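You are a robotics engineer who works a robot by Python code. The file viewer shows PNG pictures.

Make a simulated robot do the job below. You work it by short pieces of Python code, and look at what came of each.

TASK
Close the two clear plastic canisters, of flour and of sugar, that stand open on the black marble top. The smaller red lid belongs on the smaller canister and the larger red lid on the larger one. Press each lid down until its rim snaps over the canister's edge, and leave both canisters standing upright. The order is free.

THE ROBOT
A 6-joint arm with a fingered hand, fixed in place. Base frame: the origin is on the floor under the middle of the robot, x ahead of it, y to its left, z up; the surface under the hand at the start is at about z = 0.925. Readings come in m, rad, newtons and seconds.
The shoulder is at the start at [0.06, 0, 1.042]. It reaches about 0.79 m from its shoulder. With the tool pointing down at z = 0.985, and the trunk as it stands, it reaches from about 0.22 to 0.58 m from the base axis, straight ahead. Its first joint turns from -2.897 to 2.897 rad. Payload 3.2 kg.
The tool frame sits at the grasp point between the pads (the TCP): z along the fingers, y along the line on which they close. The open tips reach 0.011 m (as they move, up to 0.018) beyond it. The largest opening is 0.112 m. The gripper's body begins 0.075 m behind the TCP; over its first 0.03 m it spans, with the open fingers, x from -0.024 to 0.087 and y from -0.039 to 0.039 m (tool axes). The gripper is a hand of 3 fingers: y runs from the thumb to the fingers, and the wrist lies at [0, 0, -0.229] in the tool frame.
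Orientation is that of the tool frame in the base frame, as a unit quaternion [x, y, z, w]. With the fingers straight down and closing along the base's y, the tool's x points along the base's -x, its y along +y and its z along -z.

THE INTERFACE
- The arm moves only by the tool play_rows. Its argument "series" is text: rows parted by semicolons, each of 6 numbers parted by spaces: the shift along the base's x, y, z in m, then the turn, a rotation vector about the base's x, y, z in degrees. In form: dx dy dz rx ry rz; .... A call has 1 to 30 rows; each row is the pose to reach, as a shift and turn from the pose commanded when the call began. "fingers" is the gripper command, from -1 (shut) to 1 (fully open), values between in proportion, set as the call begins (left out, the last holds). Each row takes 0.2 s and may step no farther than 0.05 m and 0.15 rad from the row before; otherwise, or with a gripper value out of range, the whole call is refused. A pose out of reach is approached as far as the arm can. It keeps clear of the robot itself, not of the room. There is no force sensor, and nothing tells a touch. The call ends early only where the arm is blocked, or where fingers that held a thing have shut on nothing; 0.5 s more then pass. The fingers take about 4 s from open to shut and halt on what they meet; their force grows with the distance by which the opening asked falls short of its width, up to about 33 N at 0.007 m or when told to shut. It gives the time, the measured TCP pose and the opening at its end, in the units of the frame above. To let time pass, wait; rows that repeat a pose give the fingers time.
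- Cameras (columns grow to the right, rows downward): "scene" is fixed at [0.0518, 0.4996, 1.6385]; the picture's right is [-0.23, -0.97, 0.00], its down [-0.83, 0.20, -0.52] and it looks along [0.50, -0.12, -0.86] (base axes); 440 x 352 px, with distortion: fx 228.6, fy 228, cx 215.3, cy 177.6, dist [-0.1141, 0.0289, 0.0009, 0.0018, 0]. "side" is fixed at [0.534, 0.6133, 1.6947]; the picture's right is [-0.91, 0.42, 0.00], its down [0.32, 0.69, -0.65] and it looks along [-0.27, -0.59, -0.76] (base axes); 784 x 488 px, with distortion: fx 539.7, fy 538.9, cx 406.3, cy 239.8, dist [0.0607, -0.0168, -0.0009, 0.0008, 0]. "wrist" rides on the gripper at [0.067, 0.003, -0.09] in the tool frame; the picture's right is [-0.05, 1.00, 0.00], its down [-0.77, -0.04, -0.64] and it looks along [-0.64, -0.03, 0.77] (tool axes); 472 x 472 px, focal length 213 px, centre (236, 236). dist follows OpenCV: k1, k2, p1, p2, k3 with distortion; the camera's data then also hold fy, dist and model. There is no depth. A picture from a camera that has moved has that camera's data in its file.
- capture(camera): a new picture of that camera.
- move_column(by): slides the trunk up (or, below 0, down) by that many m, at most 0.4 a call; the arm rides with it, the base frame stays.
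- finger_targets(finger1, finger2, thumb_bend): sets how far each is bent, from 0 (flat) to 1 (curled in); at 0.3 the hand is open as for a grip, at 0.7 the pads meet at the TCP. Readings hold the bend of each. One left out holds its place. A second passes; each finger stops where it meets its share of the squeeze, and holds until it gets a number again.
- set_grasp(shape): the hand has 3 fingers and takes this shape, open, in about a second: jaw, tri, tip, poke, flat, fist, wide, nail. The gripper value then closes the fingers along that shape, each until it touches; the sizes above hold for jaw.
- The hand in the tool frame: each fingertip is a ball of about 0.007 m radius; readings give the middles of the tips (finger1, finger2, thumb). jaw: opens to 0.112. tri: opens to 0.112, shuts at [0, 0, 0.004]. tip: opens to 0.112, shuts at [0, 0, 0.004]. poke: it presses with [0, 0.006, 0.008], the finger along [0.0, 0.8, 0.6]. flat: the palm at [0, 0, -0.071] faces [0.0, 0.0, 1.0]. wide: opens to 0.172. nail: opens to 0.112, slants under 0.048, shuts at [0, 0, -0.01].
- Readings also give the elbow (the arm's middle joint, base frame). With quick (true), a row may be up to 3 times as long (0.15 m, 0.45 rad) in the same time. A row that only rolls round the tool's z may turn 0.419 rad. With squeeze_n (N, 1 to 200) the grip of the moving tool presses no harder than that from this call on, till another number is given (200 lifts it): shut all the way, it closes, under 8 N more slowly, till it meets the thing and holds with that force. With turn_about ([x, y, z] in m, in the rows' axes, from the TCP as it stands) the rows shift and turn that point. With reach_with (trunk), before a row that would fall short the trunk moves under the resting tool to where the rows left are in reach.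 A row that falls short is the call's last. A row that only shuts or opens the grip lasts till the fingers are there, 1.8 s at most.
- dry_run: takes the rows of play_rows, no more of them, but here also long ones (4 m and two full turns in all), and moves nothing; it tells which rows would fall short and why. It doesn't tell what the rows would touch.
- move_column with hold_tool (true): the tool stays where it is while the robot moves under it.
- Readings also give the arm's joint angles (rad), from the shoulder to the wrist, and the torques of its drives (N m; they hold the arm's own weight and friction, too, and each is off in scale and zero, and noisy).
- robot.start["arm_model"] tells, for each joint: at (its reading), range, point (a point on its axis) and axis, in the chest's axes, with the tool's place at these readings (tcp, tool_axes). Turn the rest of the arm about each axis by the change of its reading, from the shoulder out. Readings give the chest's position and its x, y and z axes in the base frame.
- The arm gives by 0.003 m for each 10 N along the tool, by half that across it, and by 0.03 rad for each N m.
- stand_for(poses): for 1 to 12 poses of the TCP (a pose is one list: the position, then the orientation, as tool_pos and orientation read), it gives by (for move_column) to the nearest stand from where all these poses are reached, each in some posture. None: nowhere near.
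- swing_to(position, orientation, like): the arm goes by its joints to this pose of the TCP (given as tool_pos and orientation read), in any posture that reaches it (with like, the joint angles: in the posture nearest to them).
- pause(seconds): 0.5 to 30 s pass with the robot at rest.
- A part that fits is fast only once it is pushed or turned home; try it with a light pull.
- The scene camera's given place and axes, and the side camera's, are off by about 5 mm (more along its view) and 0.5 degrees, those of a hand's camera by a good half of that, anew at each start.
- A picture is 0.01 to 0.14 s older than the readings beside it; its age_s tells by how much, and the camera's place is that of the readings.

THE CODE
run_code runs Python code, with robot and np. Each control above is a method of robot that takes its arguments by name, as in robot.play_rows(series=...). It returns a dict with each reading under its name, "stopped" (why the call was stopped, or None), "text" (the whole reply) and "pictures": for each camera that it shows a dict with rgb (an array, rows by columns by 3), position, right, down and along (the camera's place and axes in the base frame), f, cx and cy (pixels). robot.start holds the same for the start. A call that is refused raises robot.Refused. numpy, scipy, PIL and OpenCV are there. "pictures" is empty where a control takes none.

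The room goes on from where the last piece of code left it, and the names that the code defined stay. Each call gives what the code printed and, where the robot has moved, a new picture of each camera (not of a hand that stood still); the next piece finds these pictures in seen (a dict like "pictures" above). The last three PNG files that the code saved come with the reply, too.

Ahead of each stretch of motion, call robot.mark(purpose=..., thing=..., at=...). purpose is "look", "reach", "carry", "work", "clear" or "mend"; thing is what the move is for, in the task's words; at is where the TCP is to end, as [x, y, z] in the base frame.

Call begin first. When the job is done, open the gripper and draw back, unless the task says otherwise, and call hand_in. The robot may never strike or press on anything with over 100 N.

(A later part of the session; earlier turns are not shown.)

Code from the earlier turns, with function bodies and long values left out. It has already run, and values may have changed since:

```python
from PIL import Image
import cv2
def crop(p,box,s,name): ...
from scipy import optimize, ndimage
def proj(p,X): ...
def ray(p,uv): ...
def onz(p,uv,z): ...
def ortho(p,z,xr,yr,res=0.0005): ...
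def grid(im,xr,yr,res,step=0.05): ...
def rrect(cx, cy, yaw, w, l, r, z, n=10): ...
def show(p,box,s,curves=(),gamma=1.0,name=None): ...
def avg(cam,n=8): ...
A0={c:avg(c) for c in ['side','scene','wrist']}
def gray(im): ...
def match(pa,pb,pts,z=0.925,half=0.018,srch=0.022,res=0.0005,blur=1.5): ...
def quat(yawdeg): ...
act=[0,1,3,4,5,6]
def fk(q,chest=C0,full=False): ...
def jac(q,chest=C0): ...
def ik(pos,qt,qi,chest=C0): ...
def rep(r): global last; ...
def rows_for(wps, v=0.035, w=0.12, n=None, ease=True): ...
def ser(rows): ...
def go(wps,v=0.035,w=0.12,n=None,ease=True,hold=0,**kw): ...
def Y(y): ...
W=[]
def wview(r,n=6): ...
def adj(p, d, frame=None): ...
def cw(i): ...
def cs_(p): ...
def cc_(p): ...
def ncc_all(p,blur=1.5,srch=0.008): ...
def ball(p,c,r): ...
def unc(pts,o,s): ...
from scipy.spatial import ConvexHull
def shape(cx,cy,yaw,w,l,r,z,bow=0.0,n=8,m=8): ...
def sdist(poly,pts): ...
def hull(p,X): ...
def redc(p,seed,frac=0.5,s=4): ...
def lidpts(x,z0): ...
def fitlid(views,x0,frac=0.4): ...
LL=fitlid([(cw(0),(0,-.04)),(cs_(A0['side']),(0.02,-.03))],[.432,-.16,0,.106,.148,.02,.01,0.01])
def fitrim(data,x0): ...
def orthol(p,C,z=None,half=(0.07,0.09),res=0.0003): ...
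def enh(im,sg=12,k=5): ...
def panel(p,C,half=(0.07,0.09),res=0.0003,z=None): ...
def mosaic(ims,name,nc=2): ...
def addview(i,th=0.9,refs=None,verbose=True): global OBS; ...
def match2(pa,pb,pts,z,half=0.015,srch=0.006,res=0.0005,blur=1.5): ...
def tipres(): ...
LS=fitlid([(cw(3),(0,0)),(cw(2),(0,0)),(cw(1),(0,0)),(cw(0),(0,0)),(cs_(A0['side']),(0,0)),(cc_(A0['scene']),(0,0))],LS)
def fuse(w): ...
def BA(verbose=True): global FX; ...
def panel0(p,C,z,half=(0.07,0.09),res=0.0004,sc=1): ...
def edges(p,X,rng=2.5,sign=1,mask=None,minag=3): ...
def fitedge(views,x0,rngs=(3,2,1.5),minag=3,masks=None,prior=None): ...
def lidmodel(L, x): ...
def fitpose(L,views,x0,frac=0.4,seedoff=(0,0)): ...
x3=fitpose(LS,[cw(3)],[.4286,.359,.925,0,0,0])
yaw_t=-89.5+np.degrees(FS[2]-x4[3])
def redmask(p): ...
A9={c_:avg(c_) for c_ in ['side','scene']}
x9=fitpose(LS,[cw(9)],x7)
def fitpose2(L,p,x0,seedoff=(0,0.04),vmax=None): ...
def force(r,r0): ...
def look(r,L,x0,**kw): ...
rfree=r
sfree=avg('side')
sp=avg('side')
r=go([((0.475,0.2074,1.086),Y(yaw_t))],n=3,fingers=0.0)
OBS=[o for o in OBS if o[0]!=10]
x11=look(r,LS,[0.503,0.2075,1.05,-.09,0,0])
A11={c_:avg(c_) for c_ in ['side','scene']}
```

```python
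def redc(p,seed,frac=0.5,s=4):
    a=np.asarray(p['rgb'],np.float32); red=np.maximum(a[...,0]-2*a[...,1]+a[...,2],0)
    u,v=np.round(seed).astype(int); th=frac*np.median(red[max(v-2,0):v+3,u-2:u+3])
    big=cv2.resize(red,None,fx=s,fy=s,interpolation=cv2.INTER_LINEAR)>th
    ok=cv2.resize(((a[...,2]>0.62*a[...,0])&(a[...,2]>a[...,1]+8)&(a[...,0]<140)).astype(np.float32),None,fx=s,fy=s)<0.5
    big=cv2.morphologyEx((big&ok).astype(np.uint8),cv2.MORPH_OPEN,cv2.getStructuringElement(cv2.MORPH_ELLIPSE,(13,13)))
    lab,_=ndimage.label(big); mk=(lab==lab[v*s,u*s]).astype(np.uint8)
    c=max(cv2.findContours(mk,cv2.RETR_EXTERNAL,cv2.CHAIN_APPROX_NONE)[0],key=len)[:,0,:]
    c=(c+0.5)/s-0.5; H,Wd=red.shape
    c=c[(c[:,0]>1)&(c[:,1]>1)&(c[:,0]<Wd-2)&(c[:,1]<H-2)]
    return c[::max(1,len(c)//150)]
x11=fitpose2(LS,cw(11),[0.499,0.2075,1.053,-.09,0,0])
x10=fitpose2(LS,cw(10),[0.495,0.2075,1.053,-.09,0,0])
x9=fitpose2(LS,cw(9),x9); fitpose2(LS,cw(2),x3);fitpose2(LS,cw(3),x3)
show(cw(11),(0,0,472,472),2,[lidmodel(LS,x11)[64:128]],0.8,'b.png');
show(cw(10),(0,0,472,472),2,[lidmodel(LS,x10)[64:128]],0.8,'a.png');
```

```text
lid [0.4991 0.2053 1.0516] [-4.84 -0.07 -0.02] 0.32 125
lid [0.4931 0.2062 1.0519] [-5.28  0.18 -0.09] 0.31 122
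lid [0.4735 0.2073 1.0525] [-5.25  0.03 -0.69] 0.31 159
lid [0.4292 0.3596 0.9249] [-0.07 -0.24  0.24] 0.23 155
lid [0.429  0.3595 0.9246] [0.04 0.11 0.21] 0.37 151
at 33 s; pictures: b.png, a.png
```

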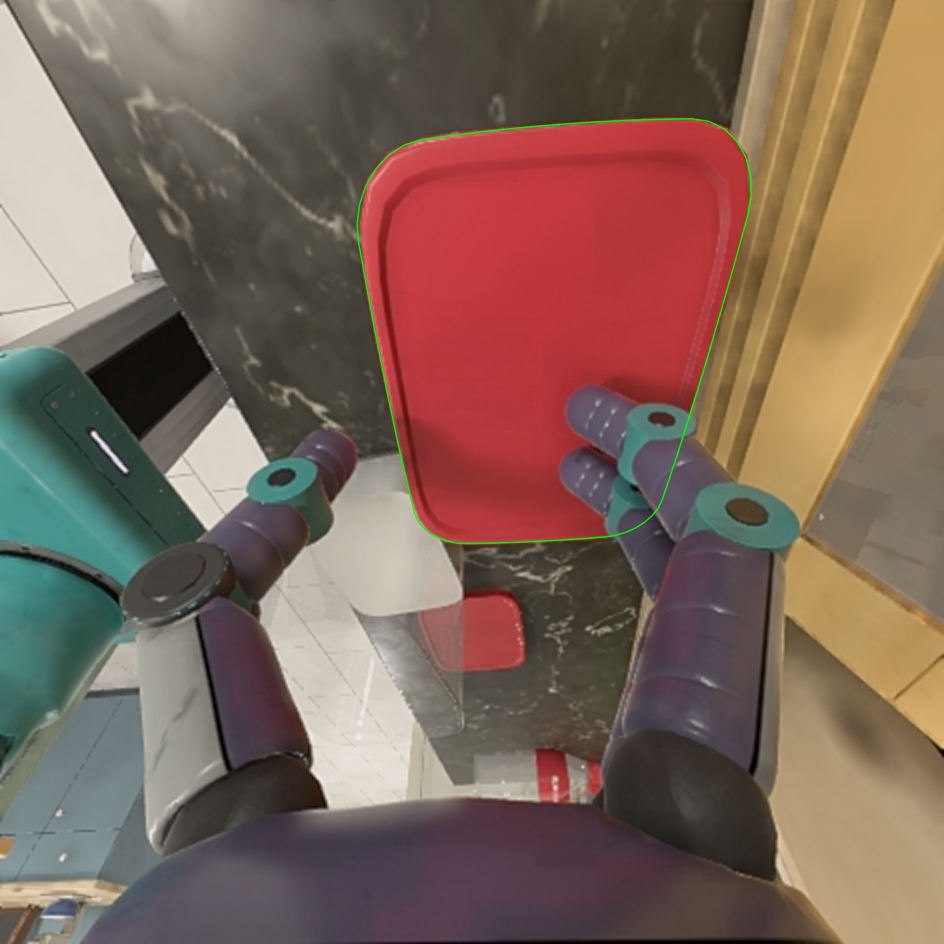

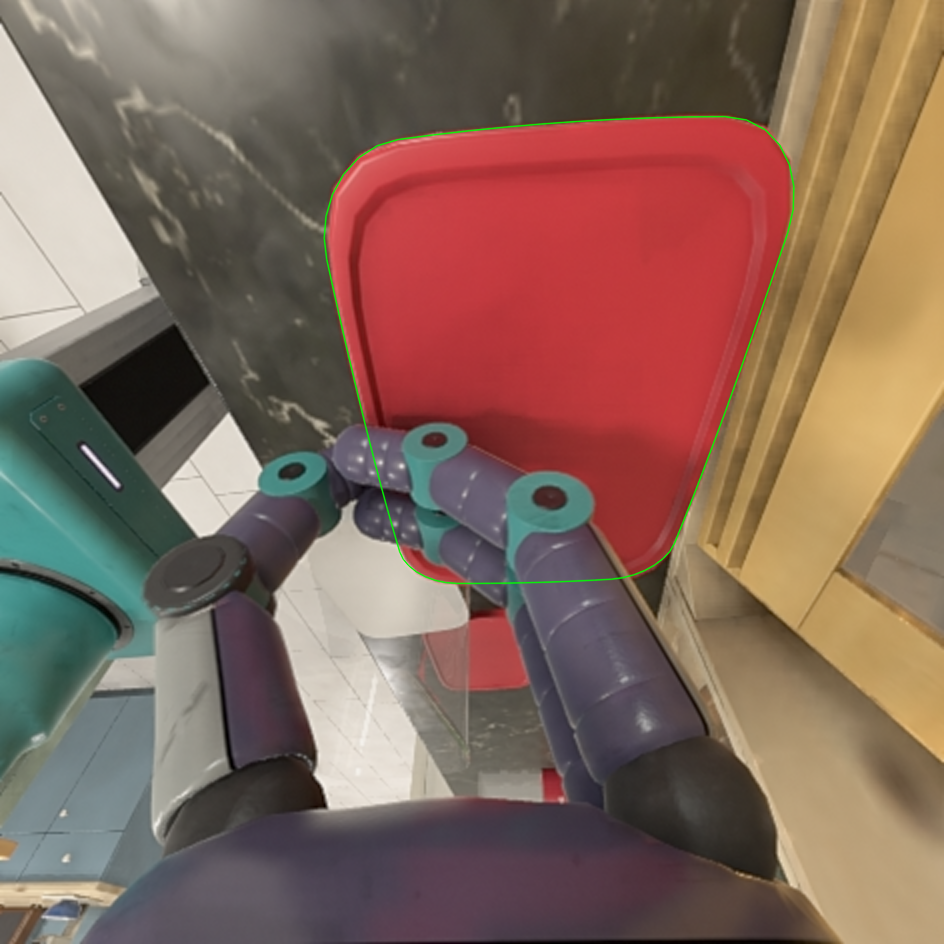

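```python
robot.mark(purpose='work',thing='smaller red lid',at=[0.499,0.2053,1.06])
r=robot.set_grasp(shape='fist'); rep(r); print(r['text'])
w12=wview(r,3); fuse(w12); A12={c_:avg(c_,3) for c_ in ['side','scene']}
tp=w12['tp']+w12['tips']@w12['tR'].T
p=cw(12); show(p,(0,0,472,472),2,[ball(p,t,.007) for t in tp],0.7,'a.png')
p=cs_(A12['side']); show(p,(255,250,370,365),8,[ball(p,t,.007) for t in tp],0.7,'b.png')
p=cc_(A12['scene']); show(p,(235,100,315,180),10,[],0.7,'c.png');
```

```text
t 34.7 stopped None pos [0.4751, 0.207, 1.0877] yaw,ry,rx [-95.43  -0.01   0.16] gap 0.0 
  tips [[0.01, -0.0303, -0.0737], [-0.0097, -0.0297, -0.0751], [0.0002, 0.0111, -0.0059]] 
  tq [-0.46, -12.26, -0.11, -4.39, 0.04, -0.11, 0.04] chest [-0.0007, 0.0007, 1.099] cmd [0.475  0.2074 1.086 ]
time: 34.7
tool_pos: [0.4751, 0.207, 1.0877]
orientation: [0.74, 0.673, 0.001, -0.001]
finger_gap: 0.0
shape: fist
bend: [1.0, 1.0, 0.95]
fingertips: [[0.01, -0.0303, -0.0737], [-0.0097, -0.0297, -0.0751], [0.0002, 0.0111, -0.0059]]
joint angles: [-0.463, 0.625, 0.0, 1.089, -0.524, 1.716, 0.031]
joint torques: [-0.46, -12.26, -0.11, -4.39, 0.04, -0.11, 0.04]
elbow: [0.2384, 0.0916, 1.3175]
trunk travel left (down, up): [-0.585, 0.005]
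chest position: [-0.0007, 0.0007, 1.099]
chest axes: [[1.0, 0.0, 0.0], [0.0, 1.0, -0.0001], [0.0, 0.0001, 1.0]]
at 35 s; pictures: scene, wrist, side, a.png, b.png, c.png
```

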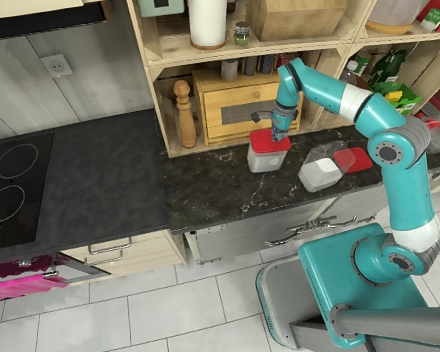

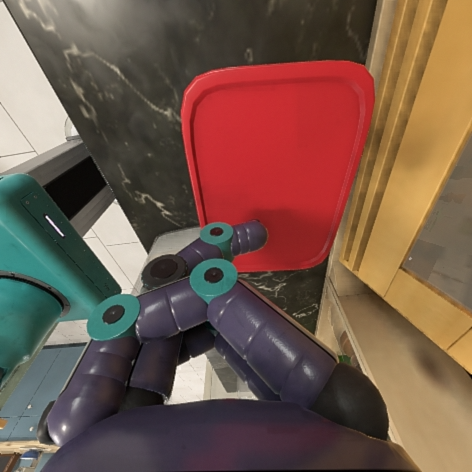

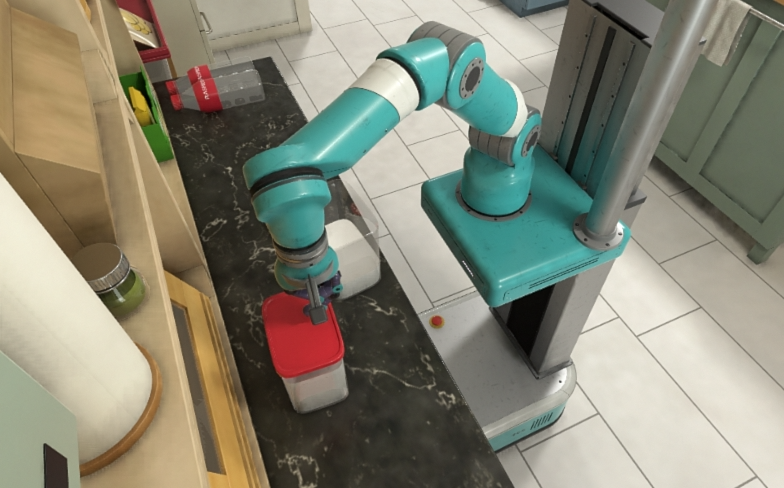

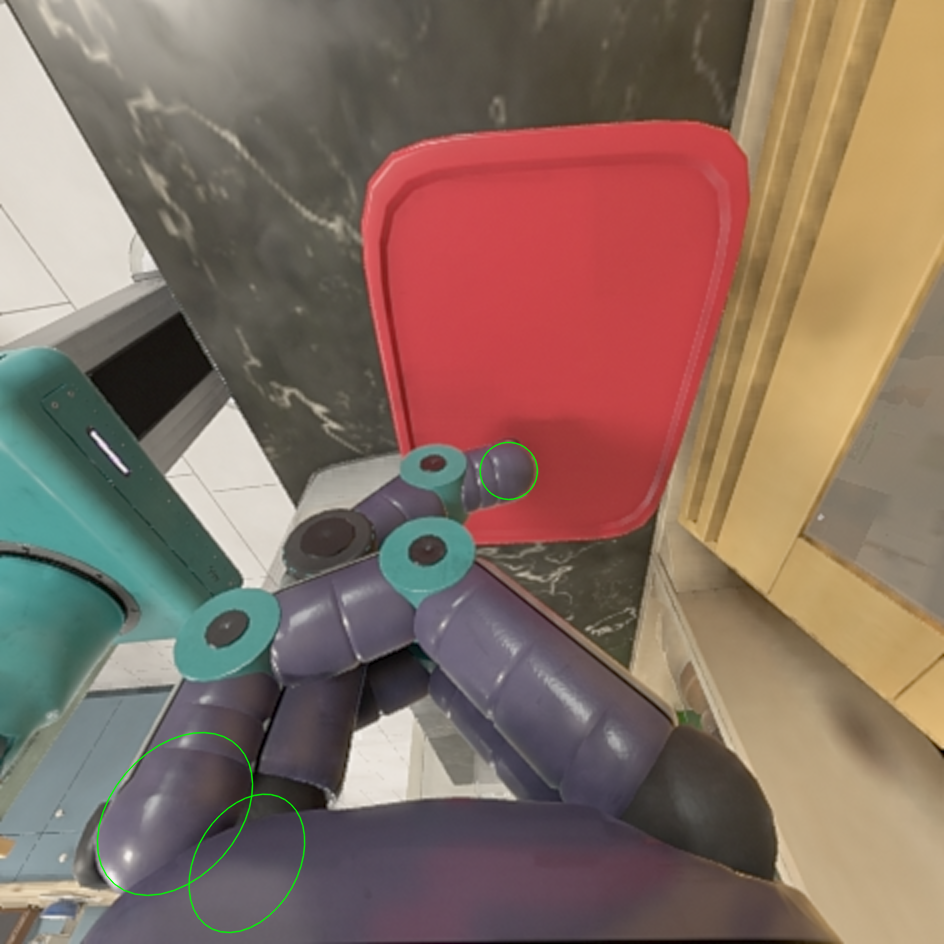

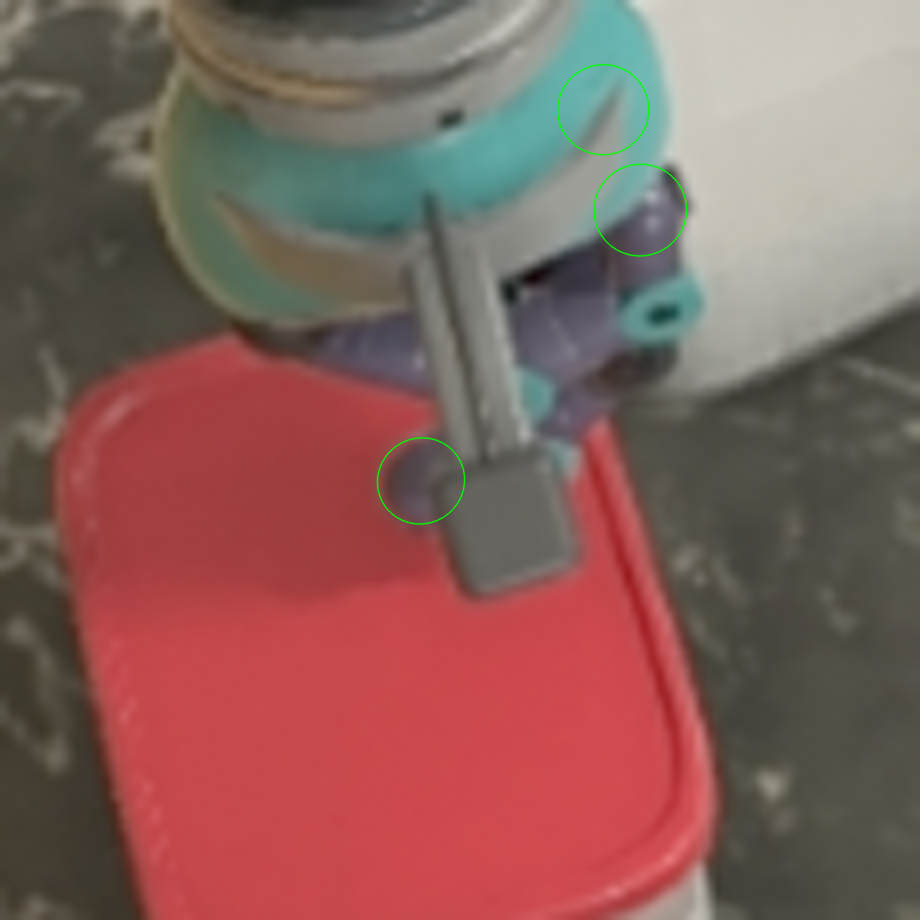

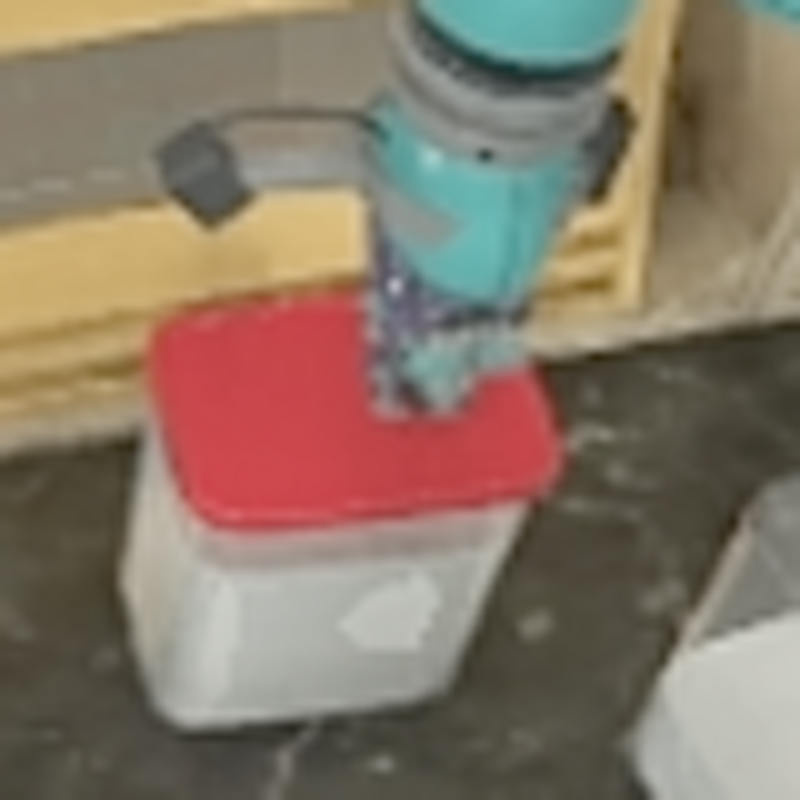

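```python
rfree=r
px,py=0.5015,0.2052
r=go([((px-0.003,py,1.076),Y(yaw_t)),((px,py,1.066),Y(yaw_t)),((px,py,1.053),Y(yaw_t))],n=8)
F=force(r,rfree); wview(r,1); ip=[len(W)-1]
if np.hypot(F[0],F[1])<0.35*F[2]+2:
    r=go([((px,py,1.044),Y(yaw_t))],n=4)
    F=force(r,rfree); wview(r,1); ip.append(len(W)-1)
r=go([((px,py,1.085),Y(yaw_t))],n=4)
wview(r,3); ip.append(len(W)-1)
for i in ip: fuse(W[i]); addview(i,0.85,verbose=False)
BA(False)
for i in ip: x=fitpose2(LS,cw(i),x11)
```

```text
t 36.8 stopped None pos [0.501, 0.2044, 1.0572] yaw,ry,rx [-95.43   0.07   0.25] gap 0.0 
  tips [[0.0094, -0.0297, -0.0754], [-0.0097, -0.0294, -0.0748], [0.0, 0.0042, -0.0114]] 
  tq [0.27, -8.26, -0.11, -2.27, -0.38, -0.43, -0.02] chest [-0.0013, -0.0009, 1.1002] cmd [0.5015 0.2052 1.053 ]
force on hand [-1.1  1.2  8.3]
t 38.1 stopped None pos [0.4963, 0.2049, 1.0583] yaw,ry,rx [-95.27  -0.26   0.39] gap 0.0 
  tips [[0.0094, -0.0297, -0.0754], [-0.0097, -0.0294, -0.0748], [0.0003, 0.0078, -0.0101]] 
  tq [1.78, 2.38, -0.15, 2.53, -1.11, -2.1, 0.06] chest [-0.0042, 0.0005, 1.0994] cmd [0.5015 0.2052 1.044 ]
force on hand [-7.9  1.6 31.1]
t 39.4 stopped None pos [0.5013, 0.2045, 1.0869] yaw,ry,rx [-95.35   0.08   0.08] gap 0.0 
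  tips [[0.0094, -0.0297, -0.0754], [-0.0097, -0.0294, -0.0748], [-0.0002, 0.0028, -0.0104]] 
  tq [-0.47, -12.83, -0.12, -4.75, -0.06, -0.03, 0.0] chest [0.0002, 0.0003, 1.0989] cmd [0.5015 0.2052 1.085 ]
lid [0.4993 0.2055 1.0513] [-5.18  0.01  0.56] 0.37 119
lid [0.4993 0.2056 1.0515] [-5.14 -0.06  0.88] 0.34 120
lid [0.4988 0.2054 1.0514] [-5.28  0.01 -0.1 ] 0.28 123
at 39 s; pictures: scene, wrist, side
```

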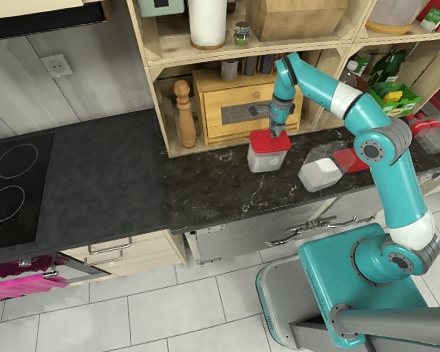

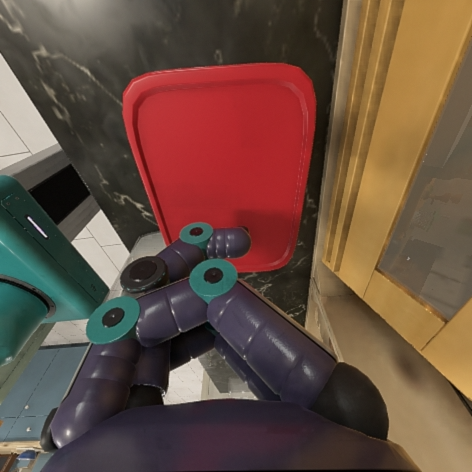

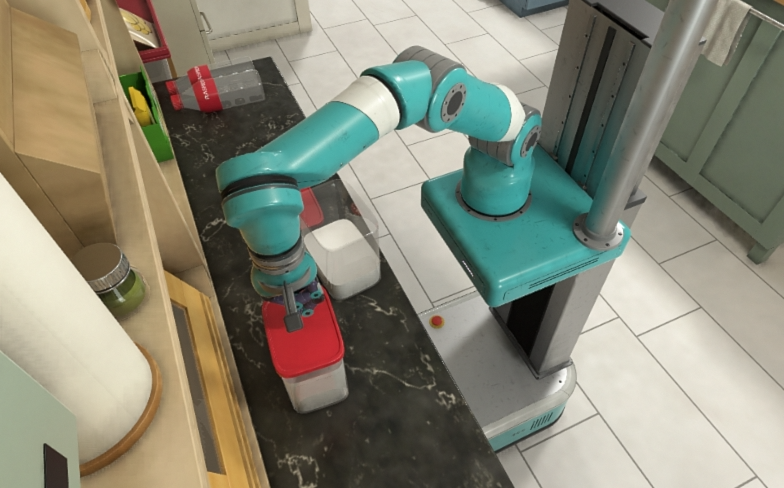

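```python
robot.mark(purpose='reach',thing='smaller red lid',at=[0.5,0.2054,1.062])
r=robot.set_grasp(shape='jaw'); rep(r)
r=go([((0.5,0.2058,1.0605),Y(yaw_t))],n=4,fingers=0.85,squeeze_n=10)
rfree=r
```

```text
t 40.3 stopped None pos [0.5012, 0.2049, 1.087] yaw,ry,rx [-95.35   0.08   0.08] gap 0.0478 
  tips [[0.0108, -0.0425, -0.0467], [-0.0094, -0.0423, -0.0459], [-0.0002, -0.0424, 0.01]] 
  tq [-0.38, -13.14, -0.05, -4.59, 0.01, -0.07, 0.02] chest [0.0002, 0.0003, 1.0989] cmd [0.5015 0.2052 1.085 ]
t 41.7 stopped None pos [0.4973, 0.2056, 1.0717] yaw,ry,rx [-95.36   0.71   0.44] gap 0.046 
  tips [[0.0105, -0.0481, -0.0477], [-0.01, -0.0476, -0.0475], [0.0002, -0.0397, 0.0016]] 
  tq [-0.16, -0.9, -0.04, 1.61, -0.43, -0.73, -0.02] chest [-0.0011, -0.0009, 1.1003] cmd [0.5    0.2058 1.0605]
at 42 s; pictures: scene, wrist, side
```

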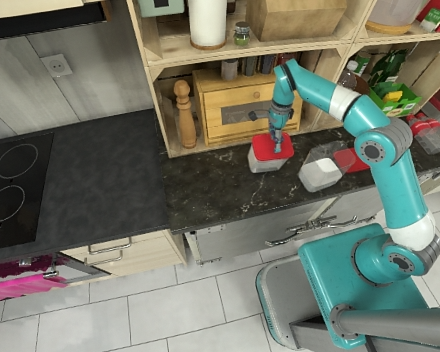

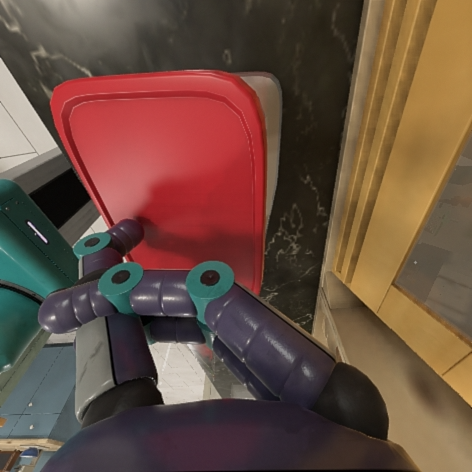

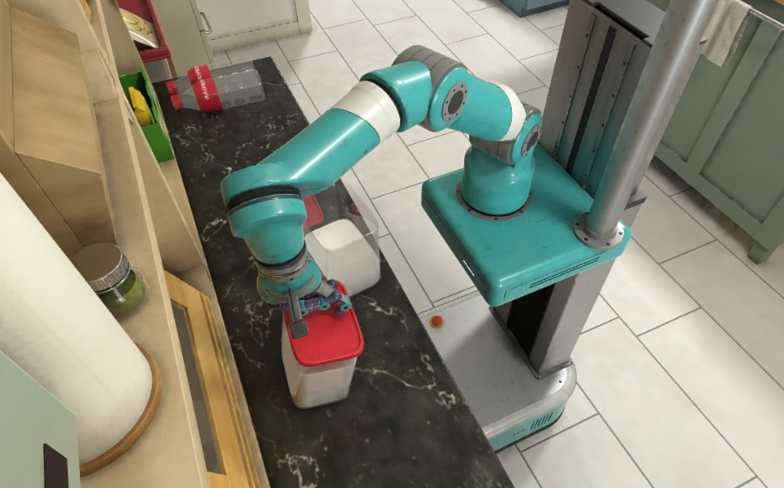

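```python
w=wview(r,2); fuse(w); i=len(W)-1; As={c_:avg(c_,2) for c_ in ['side','scene']}
addview(i,0.85,verbose=False);BA(False)
xt=fitpose2(LS,cw(i),[0.475,0.205,1.058,-.09,0,-0.15])
show(cw(i),(0,0,472,472),2,[lidmodel(LS,xt)[64:128]],0.7,'a.png')
show(cs_(As['side']),(260,250,385,420),7,[],0.7,'b.png')
show(cc_(As['scene']),(235,100,315,180),10,[],0.7,'c.png'); print(r['text']); force(r,W and {'joint torques':[-0.38,-13.0,-0.05,-4.65,0,-0.05,0]})
```

```text
lid [0.4961 0.2056 1.0533] [-5.29  0.08 -1.8 ] 0.4 112
time: 41.7
tool_pos: [0.4973, 0.2056, 1.0717]
orientation: [0.739, 0.673, -0.002, -0.007]
finger_gap: 0.046
shape: jaw
bend: [1.0, 1.0, 0.3]
fingertips: [[0.0105, -0.0481, -0.0477], [-0.01, -0.0476, -0.0475], [0.0002, -0.0397, 0.0016]]
joint angles: [-0.433, 0.737, 0.0, 0.949, -0.534, 1.765, -0.019]
joint torques: [-0.16, -0.9, -0.04, 1.61, -0.43, -0.73, -0.02]
elbow: [0.2624, 0.0933, 1.2957]
joints allow a turn about the tool's z of: [2.967, -2.967]
trunk travel left (down, up): [-0.585, 0.005]
chest position: [-0.0011, -0.0009, 1.1003]
chest axes: [[1.0, -0.0002, 0.0016], [0.0002, 1.0, 0.0008], [-0.0016, -0.0008, 1.0]]
force on hand [-2.2 -0.2 25.2]
at 45 s; pictures: a.png, b.png, c.png
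```

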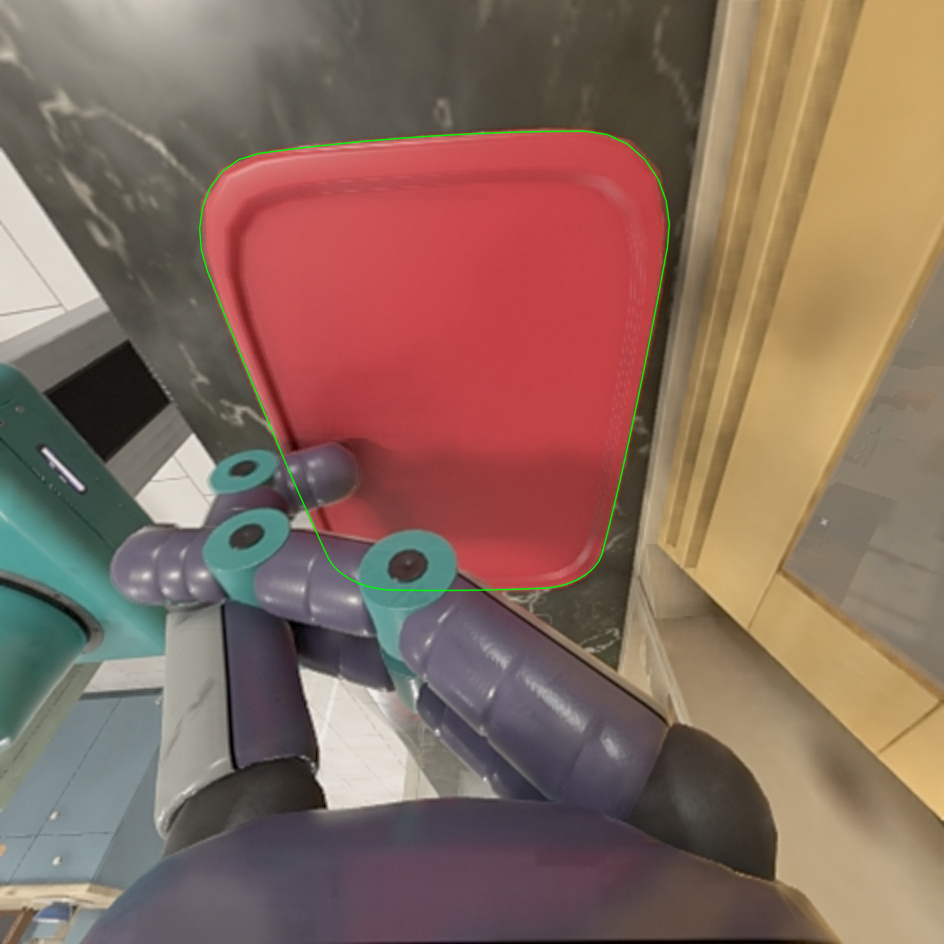

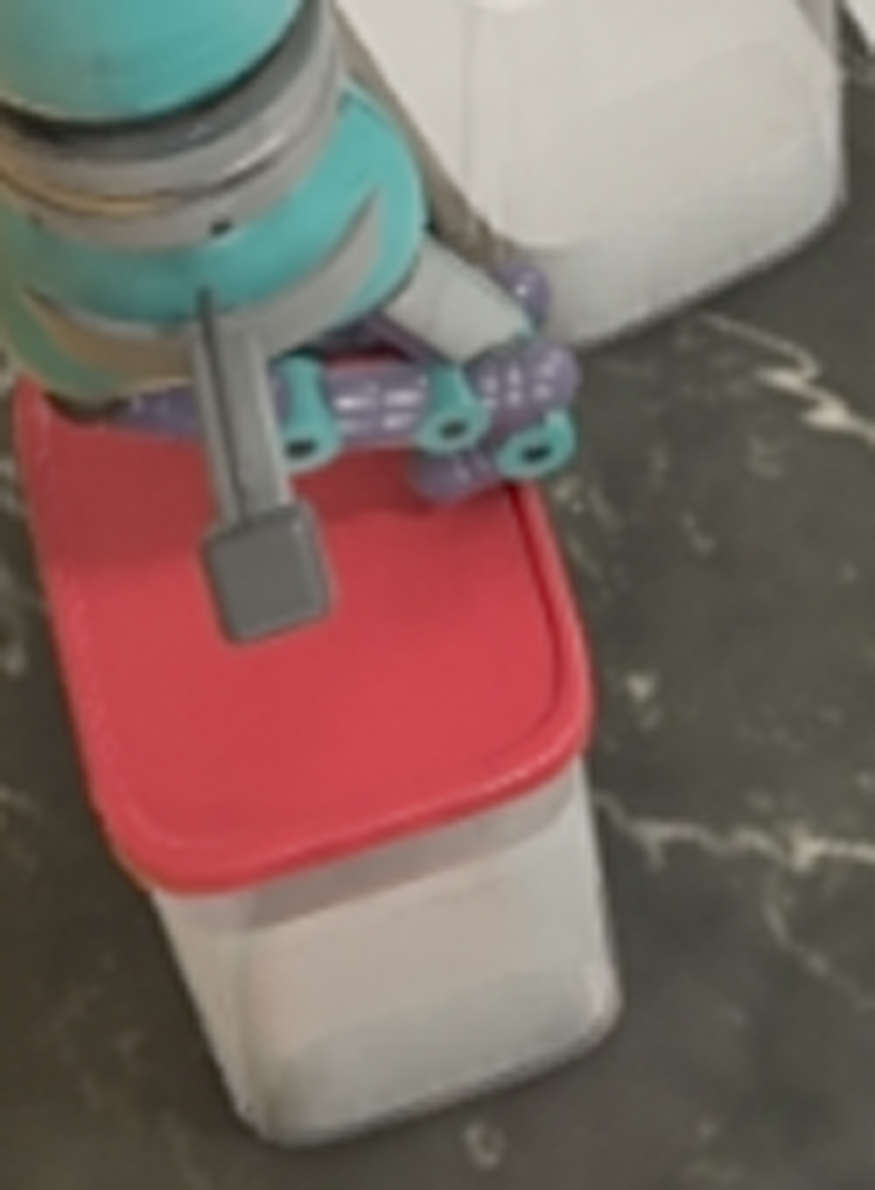

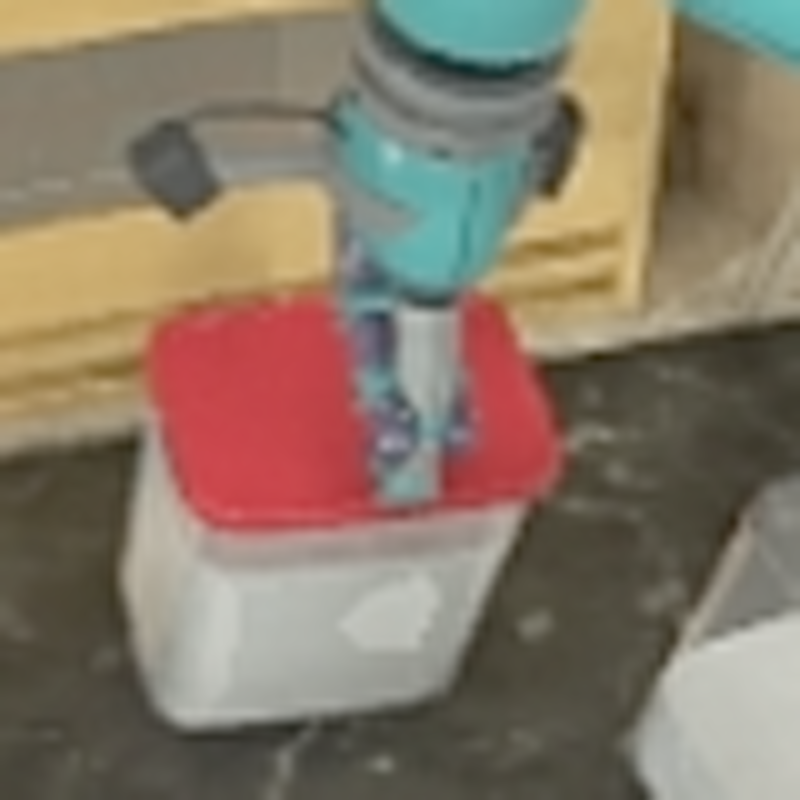

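```python
robot.mark(purpose='mend',thing='smaller red lid',at=[0.495,0.205,1.1])
r=go([((0.5,0.2058,1.08),Y(yaw_t)),((0.495,0.205,1.10),Y(yaw_t))],n=5)
print(r['bend'])
```

```text
t 46.5 stopped None pos [0.4937, 0.2044, 1.1022] yaw,ry,rx [-95.27   0.    -0.  ] gap 0.0438 
  tips [[0.0103, -0.037, -0.0127], [-0.0105, -0.0371, -0.0128], [-0.0002, -0.0097, -0.0017]] 
  tq [-0.29, -12.6, -0.12, -4.72, -0.04, 0.0, -0.01] chest [-0.0001, -0.0005, 1.0989] cmd [0.495 0.205 1.1  ]
[0.91, 0.91, 0.34]
at 47 s; pictures: scene, wrist, side
```

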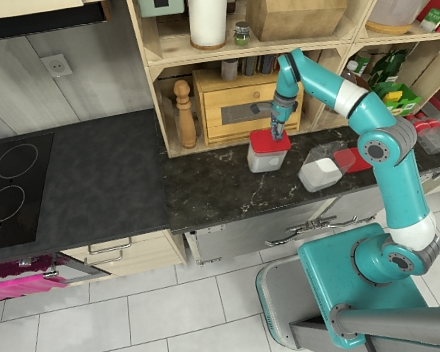

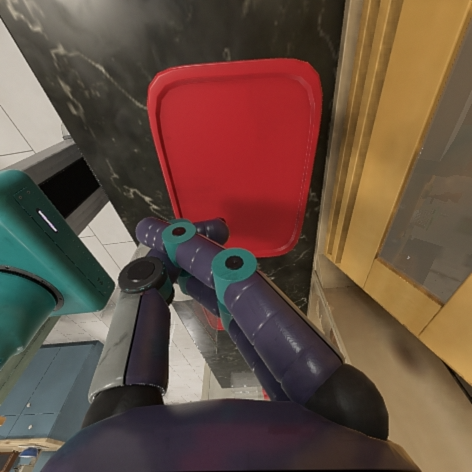

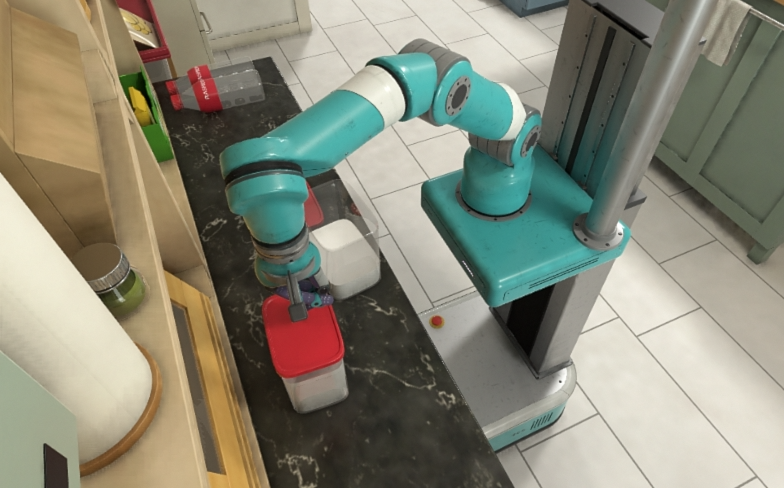

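```python
r=robot.finger_targets(finger1=0.3,finger2=0.3,thumb_bend=0.3); rep(r); print(r['bend'])
```

```text
t 48.1 stopped None pos [0.4937, 0.2044, 1.1018] yaw,ry,rx [-95.27   0.    -0.  ] gap 0.0671 
  tips [[0.0106, 0.0411, 0.0116], [-0.0106, 0.041, 0.0124], [0.0002, -0.0403, 0.0032]] 
  tq [-0.32, -13.07, -0.02, -4.46, -0.01, -0.1, 0.02] chest [-0.0001, -0.0005, 1.0989] cmd [0.495 0.205 1.1  ]
[0.42, 0.42, 0.45]
at 48 s; pictures: scene, wrist, side
```

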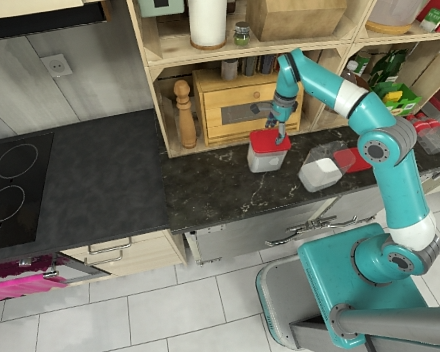

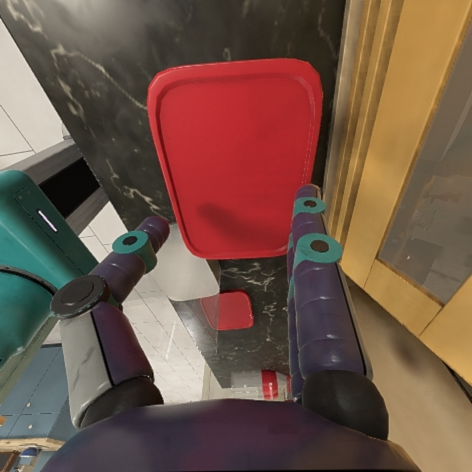

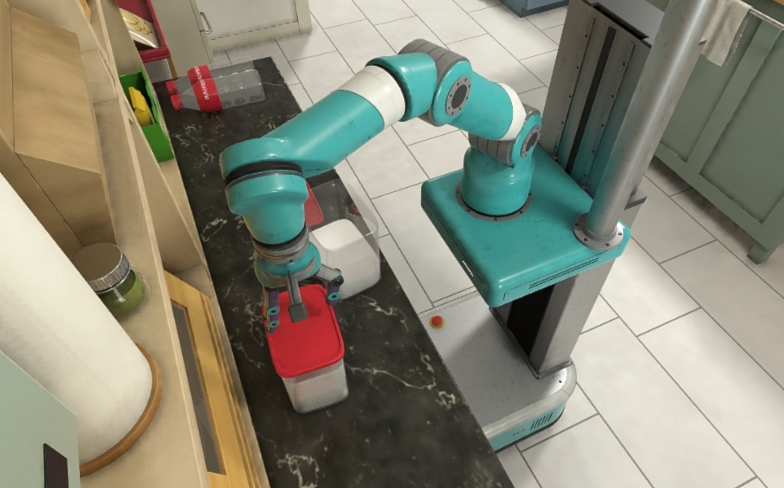

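```python
robot.mark(purpose='reach',thing='smaller red lid',at=[0.5,0.2054,1.062])
r=go([((0.5,0.2058,1.086),Y(yaw_t))],n=6,fingers=0.9)
def isopen(r,h):
    t=np.array(r['fingertips']); return t[0,1]>h and t[1,1]>h and t[2,1]<-h
print(isopen(r,0.057))
xa=look(r,LS,x11)
```

```text
t 49.7 stopped None pos [0.5015, 0.2054, 1.0853] yaw,ry,rx [-95.27   0.    -0.  ] gap 0.1074 
  tips [[0.0104, 0.0604, 0.0032], [-0.0105, 0.06, 0.0053], [0.0003, -0.0605, 0.0038]] 
  tq [-0.3, -13.11, -0.16, -4.61, 0.0, -0.14, 0.02] chest [-0.0001, -0.0004, 1.0989] cmd [0.5    0.2058 1.086 ]
True
lid [0.499  0.2056 1.0511] [-5.12 -0.02 -0.62] 0.26 152
at 50 s; pictures: scene, wrist, side
```

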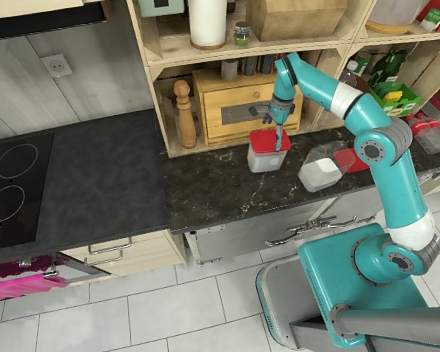

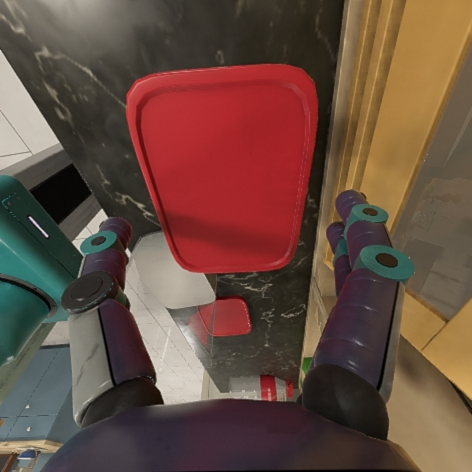

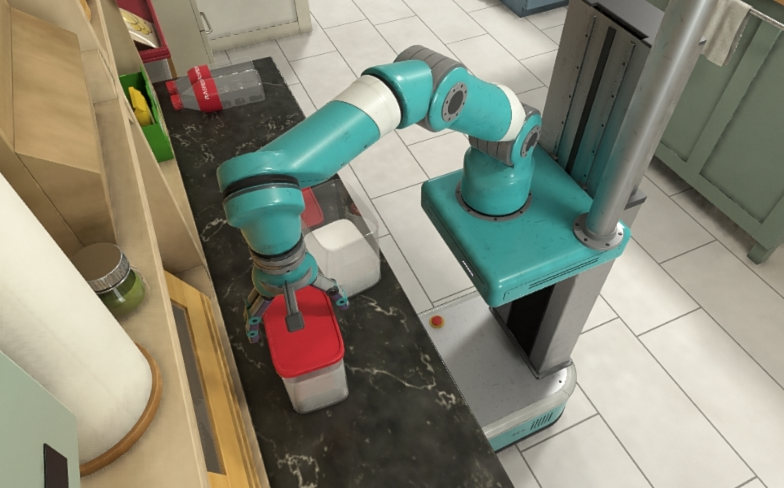

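```python
r=go([((0.4986,0.2058,1.0605),Y(yaw_t))],n=4); rfree=r
assert isopen(r,0.056) and abs(r['tool_pos'][2]-1.0605)<0.003
r=go([((0.4986,0.2058,1.0605),Y(yaw_t))],n=1,fingers=0.45,squeeze_n=10)
force(r,rfree); wview(r,2); ia=len(W)-1; sa=avg('side',3); ca=avg('scene',3)
robot.mark(purpose='work',thing='smaller red lid',at=[0.5,0.2054,1.064])
r=go([((0.4986,0.2058,1.0645),Y(yaw_t))],n=3)
force(r,rfree); wview(r,2); ib=len(W)-1; sb=avg('side',3); cb=avg('scene',3)
for i in (ia,ib): fuse(W[i]); addview(i,0.85,verbose=False)
BA(False)
for i in (ia,ib): fitpose2(LS,cw(i),xa)
box=(255,290,370,420)
d=dict(sa); d['rgb']=128+3*(sb['rgb']-sa['rgb'])
Image.fromarray(np.hstack([show(q,box,4,[],1) for q in (sa,sb,d)])).save('a.png')
```

```text
t 51.0 stopped None pos [0.4985, 0.2062, 1.0611] yaw,ry,rx [-95.27   0.    -0.  ] gap 0.1074 
  tips [[0.0104, 0.0604, 0.0032], [-0.0105, 0.06, 0.0053], [0.0003, -0.0605, 0.0038]] 
  tq [-0.54, -13.59, -0.16, -4.27, 0.05, -0.18, 0.07] chest [-0.0001, -0.0005, 1.0989] cmd [0.4986 0.2058 1.0605]
t 52.1 stopped None pos [0.4985, 0.2063, 1.0615] yaw,ry,rx [-95.27   0.08   0.08] gap 0.0955 
  tips [[0.0097, 0.0536, 0.005], [-0.0099, 0.0534, 0.0055], [0.0004, -0.0517, 0.0059]] 
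  tq [-0.46, -12.26, -0.24, -4.24, 0.09, 0.13, 0.0] chest [-0.0001, -0.0005, 1.0989] cmd [0.4986 0.2058 1.0605]
force on hand [-0.8 -0.5  2.4]
t 52.8 stopped None pos [0.5, 0.2054, 1.0626] yaw,ry,rx [-95.27   0.24   0.09] gap 0.0934 
  tips [[0.0095, 0.052, 0.0048], [-0.0102, 0.052, 0.0054], [0.0004, -0.0517, 0.0059]] 
  tq [-0.67, -16.2, -0.1, -5.84, 0.07, -0.2, 0.07] chest [0.0003, -0.0003, 1.0988] cmd [0.4986 0.2058 1.0645]
force on hand [-0.4 -0.4 -5.4]
lid [0.4988 0.2056 1.0511] [-5.13  0.17 -0.55] 0.37 146
lid [0.499  0.2057 1.0513] [-5.14  0.11 -0.56] 0.37 146
at 53 s; pictures: scene, wrist, side, a.png
```

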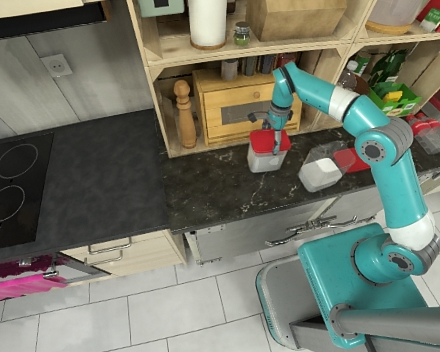

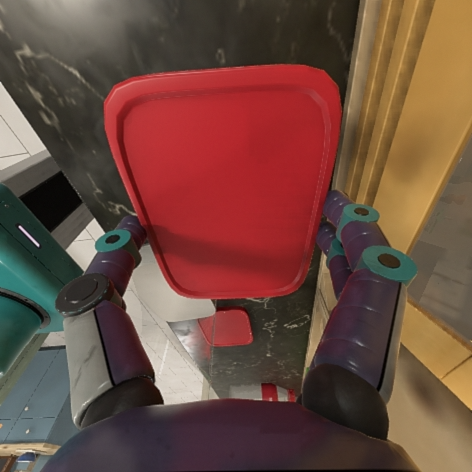

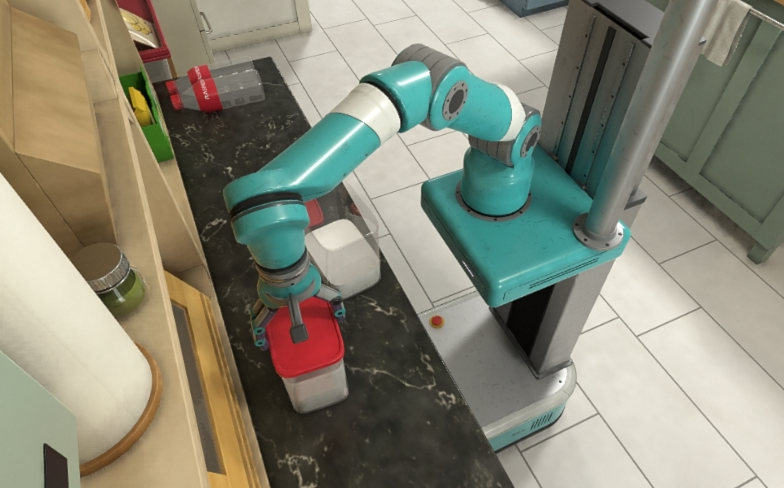

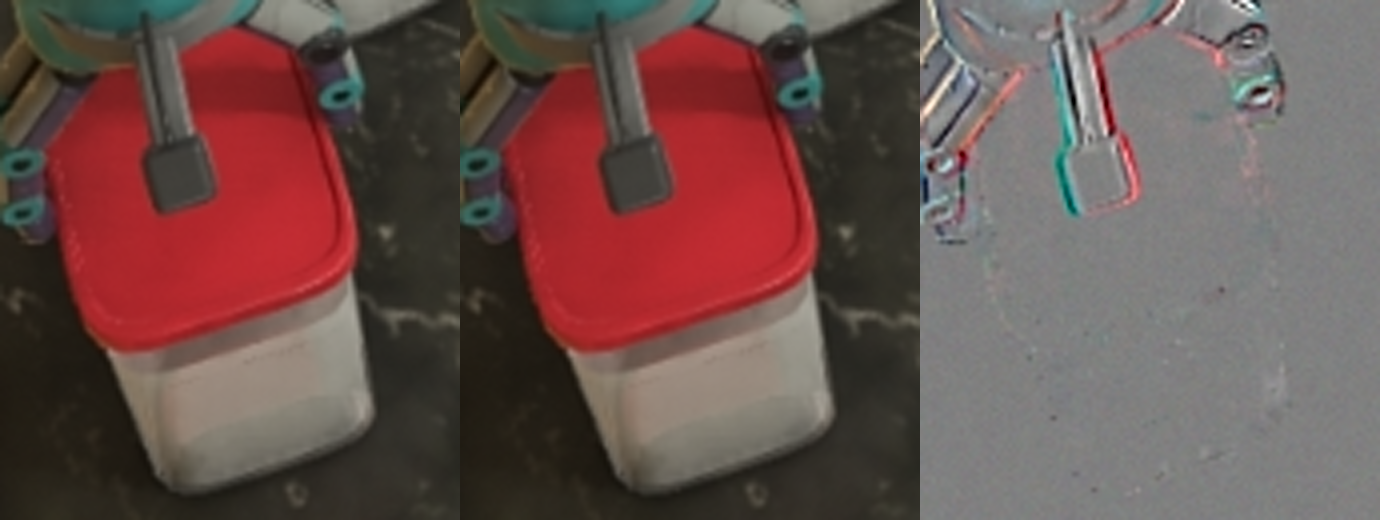

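```python
LL=fitlid([(cw(0),(0,-.04)),(cs_(A0['side']),(0.02,-.03))],LL)
robot.mark(purpose='clear',thing='smaller red lid',at=[0.497,0.204,1.09])
r=go([((0.4986,0.2058,1.0615),Y(yaw_t))],n=3,fingers=1.0)
assert isopen(r,0.056)
robot.mark(purpose='reach',thing='larger red lid',at=[float(LL[0]),float(LL[1]),0.937])
yl=-90+np.degrees(LL[2])
wps=[((0.497,0.203,1.09),Y(yaw_t)),((0.468,0.09,1.115),Y(-93)),((0.44,-0.09,1.10),Y(-90)),((LL[0]+0.001,LL[1]+0.003,1.03),Y(yl)),((LL[0]+0.0005,LL[1],0.968),Y(yl))]
t=robot.dry_run(series=ser(rows_for(wps)))['text']; print(t)
if t.startswith('every'):
    r=go(wps)
    w=wview(r); fuse(w); iL=len(W)-1; addview(iL,0.85);BA(False)
    LL=fitlid([(cw(iL),(0,0)),(cw(0),(0,-.04)),(cs_(A0['side']),(0.02,-.03))],LL)
```

```text
[ 0.429  -0.1529  0.0088  0.1036  0.139   0.0168  0.0101  0.0412] 0.5014307848831575 0.15564181202373326
t 54.4 stopped None pos [0.5002, 0.2051, 1.0626] yaw,ry,rx [-95.35   0.    -0.  ] gap 0.1119 
  tips [[0.0093, 0.0627, 0.0043], [-0.0099, 0.0633, 0.0039], [0.0004, -0.0638, 0.0028]] 
  tq [-0.39, -12.87, -0.07, -4.35, 0.01, -0.14, 0.04] chest [-0.0001, -0.0005, 1.0989] cmd [0.4986 0.2058 1.0615]
every row is in reach
fingertips at the last pose, as now bent (base frame): [[0.493, -0.143, 0.965], [0.493, -0.163, 0.965], [0.366, -0.154, 0.966]]
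t 58.4 stopped None pos [0.4285, -0.1522, 0.9696] yaw,ry,rx [-89.51   0.08  -0.08] gap 0.1119 
  tips [[0.0093, 0.0627, 0.0043], [-0.0098, 0.062, 0.0053], [-0.0003, -0.0638, 0.004]] 
  tq [-0.64, -11.44, -0.04, -3.71, 0.0, -0.17, 0.06] chest [-0.0001, -0.0006, 1.0989] cmd [ 0.4295 -0.1529  0.968 ]
12 [ 0.5109 -0.2958  0.0001 -0.0007  0.9716]
15 [ 0.5664 -0.1639  0.0004 -0.0001  0.9628]
18 [ 0.4615 -0.3546 -0.     -0.0008  0.9213]
[ 0.4289 -0.1497  0.0005  0.1033  0.1435  0.0199  0.0106  0.0259] 0.02603799123032054 0.20644150663407018
at 58 s; pictures: scene, wrist, side
```

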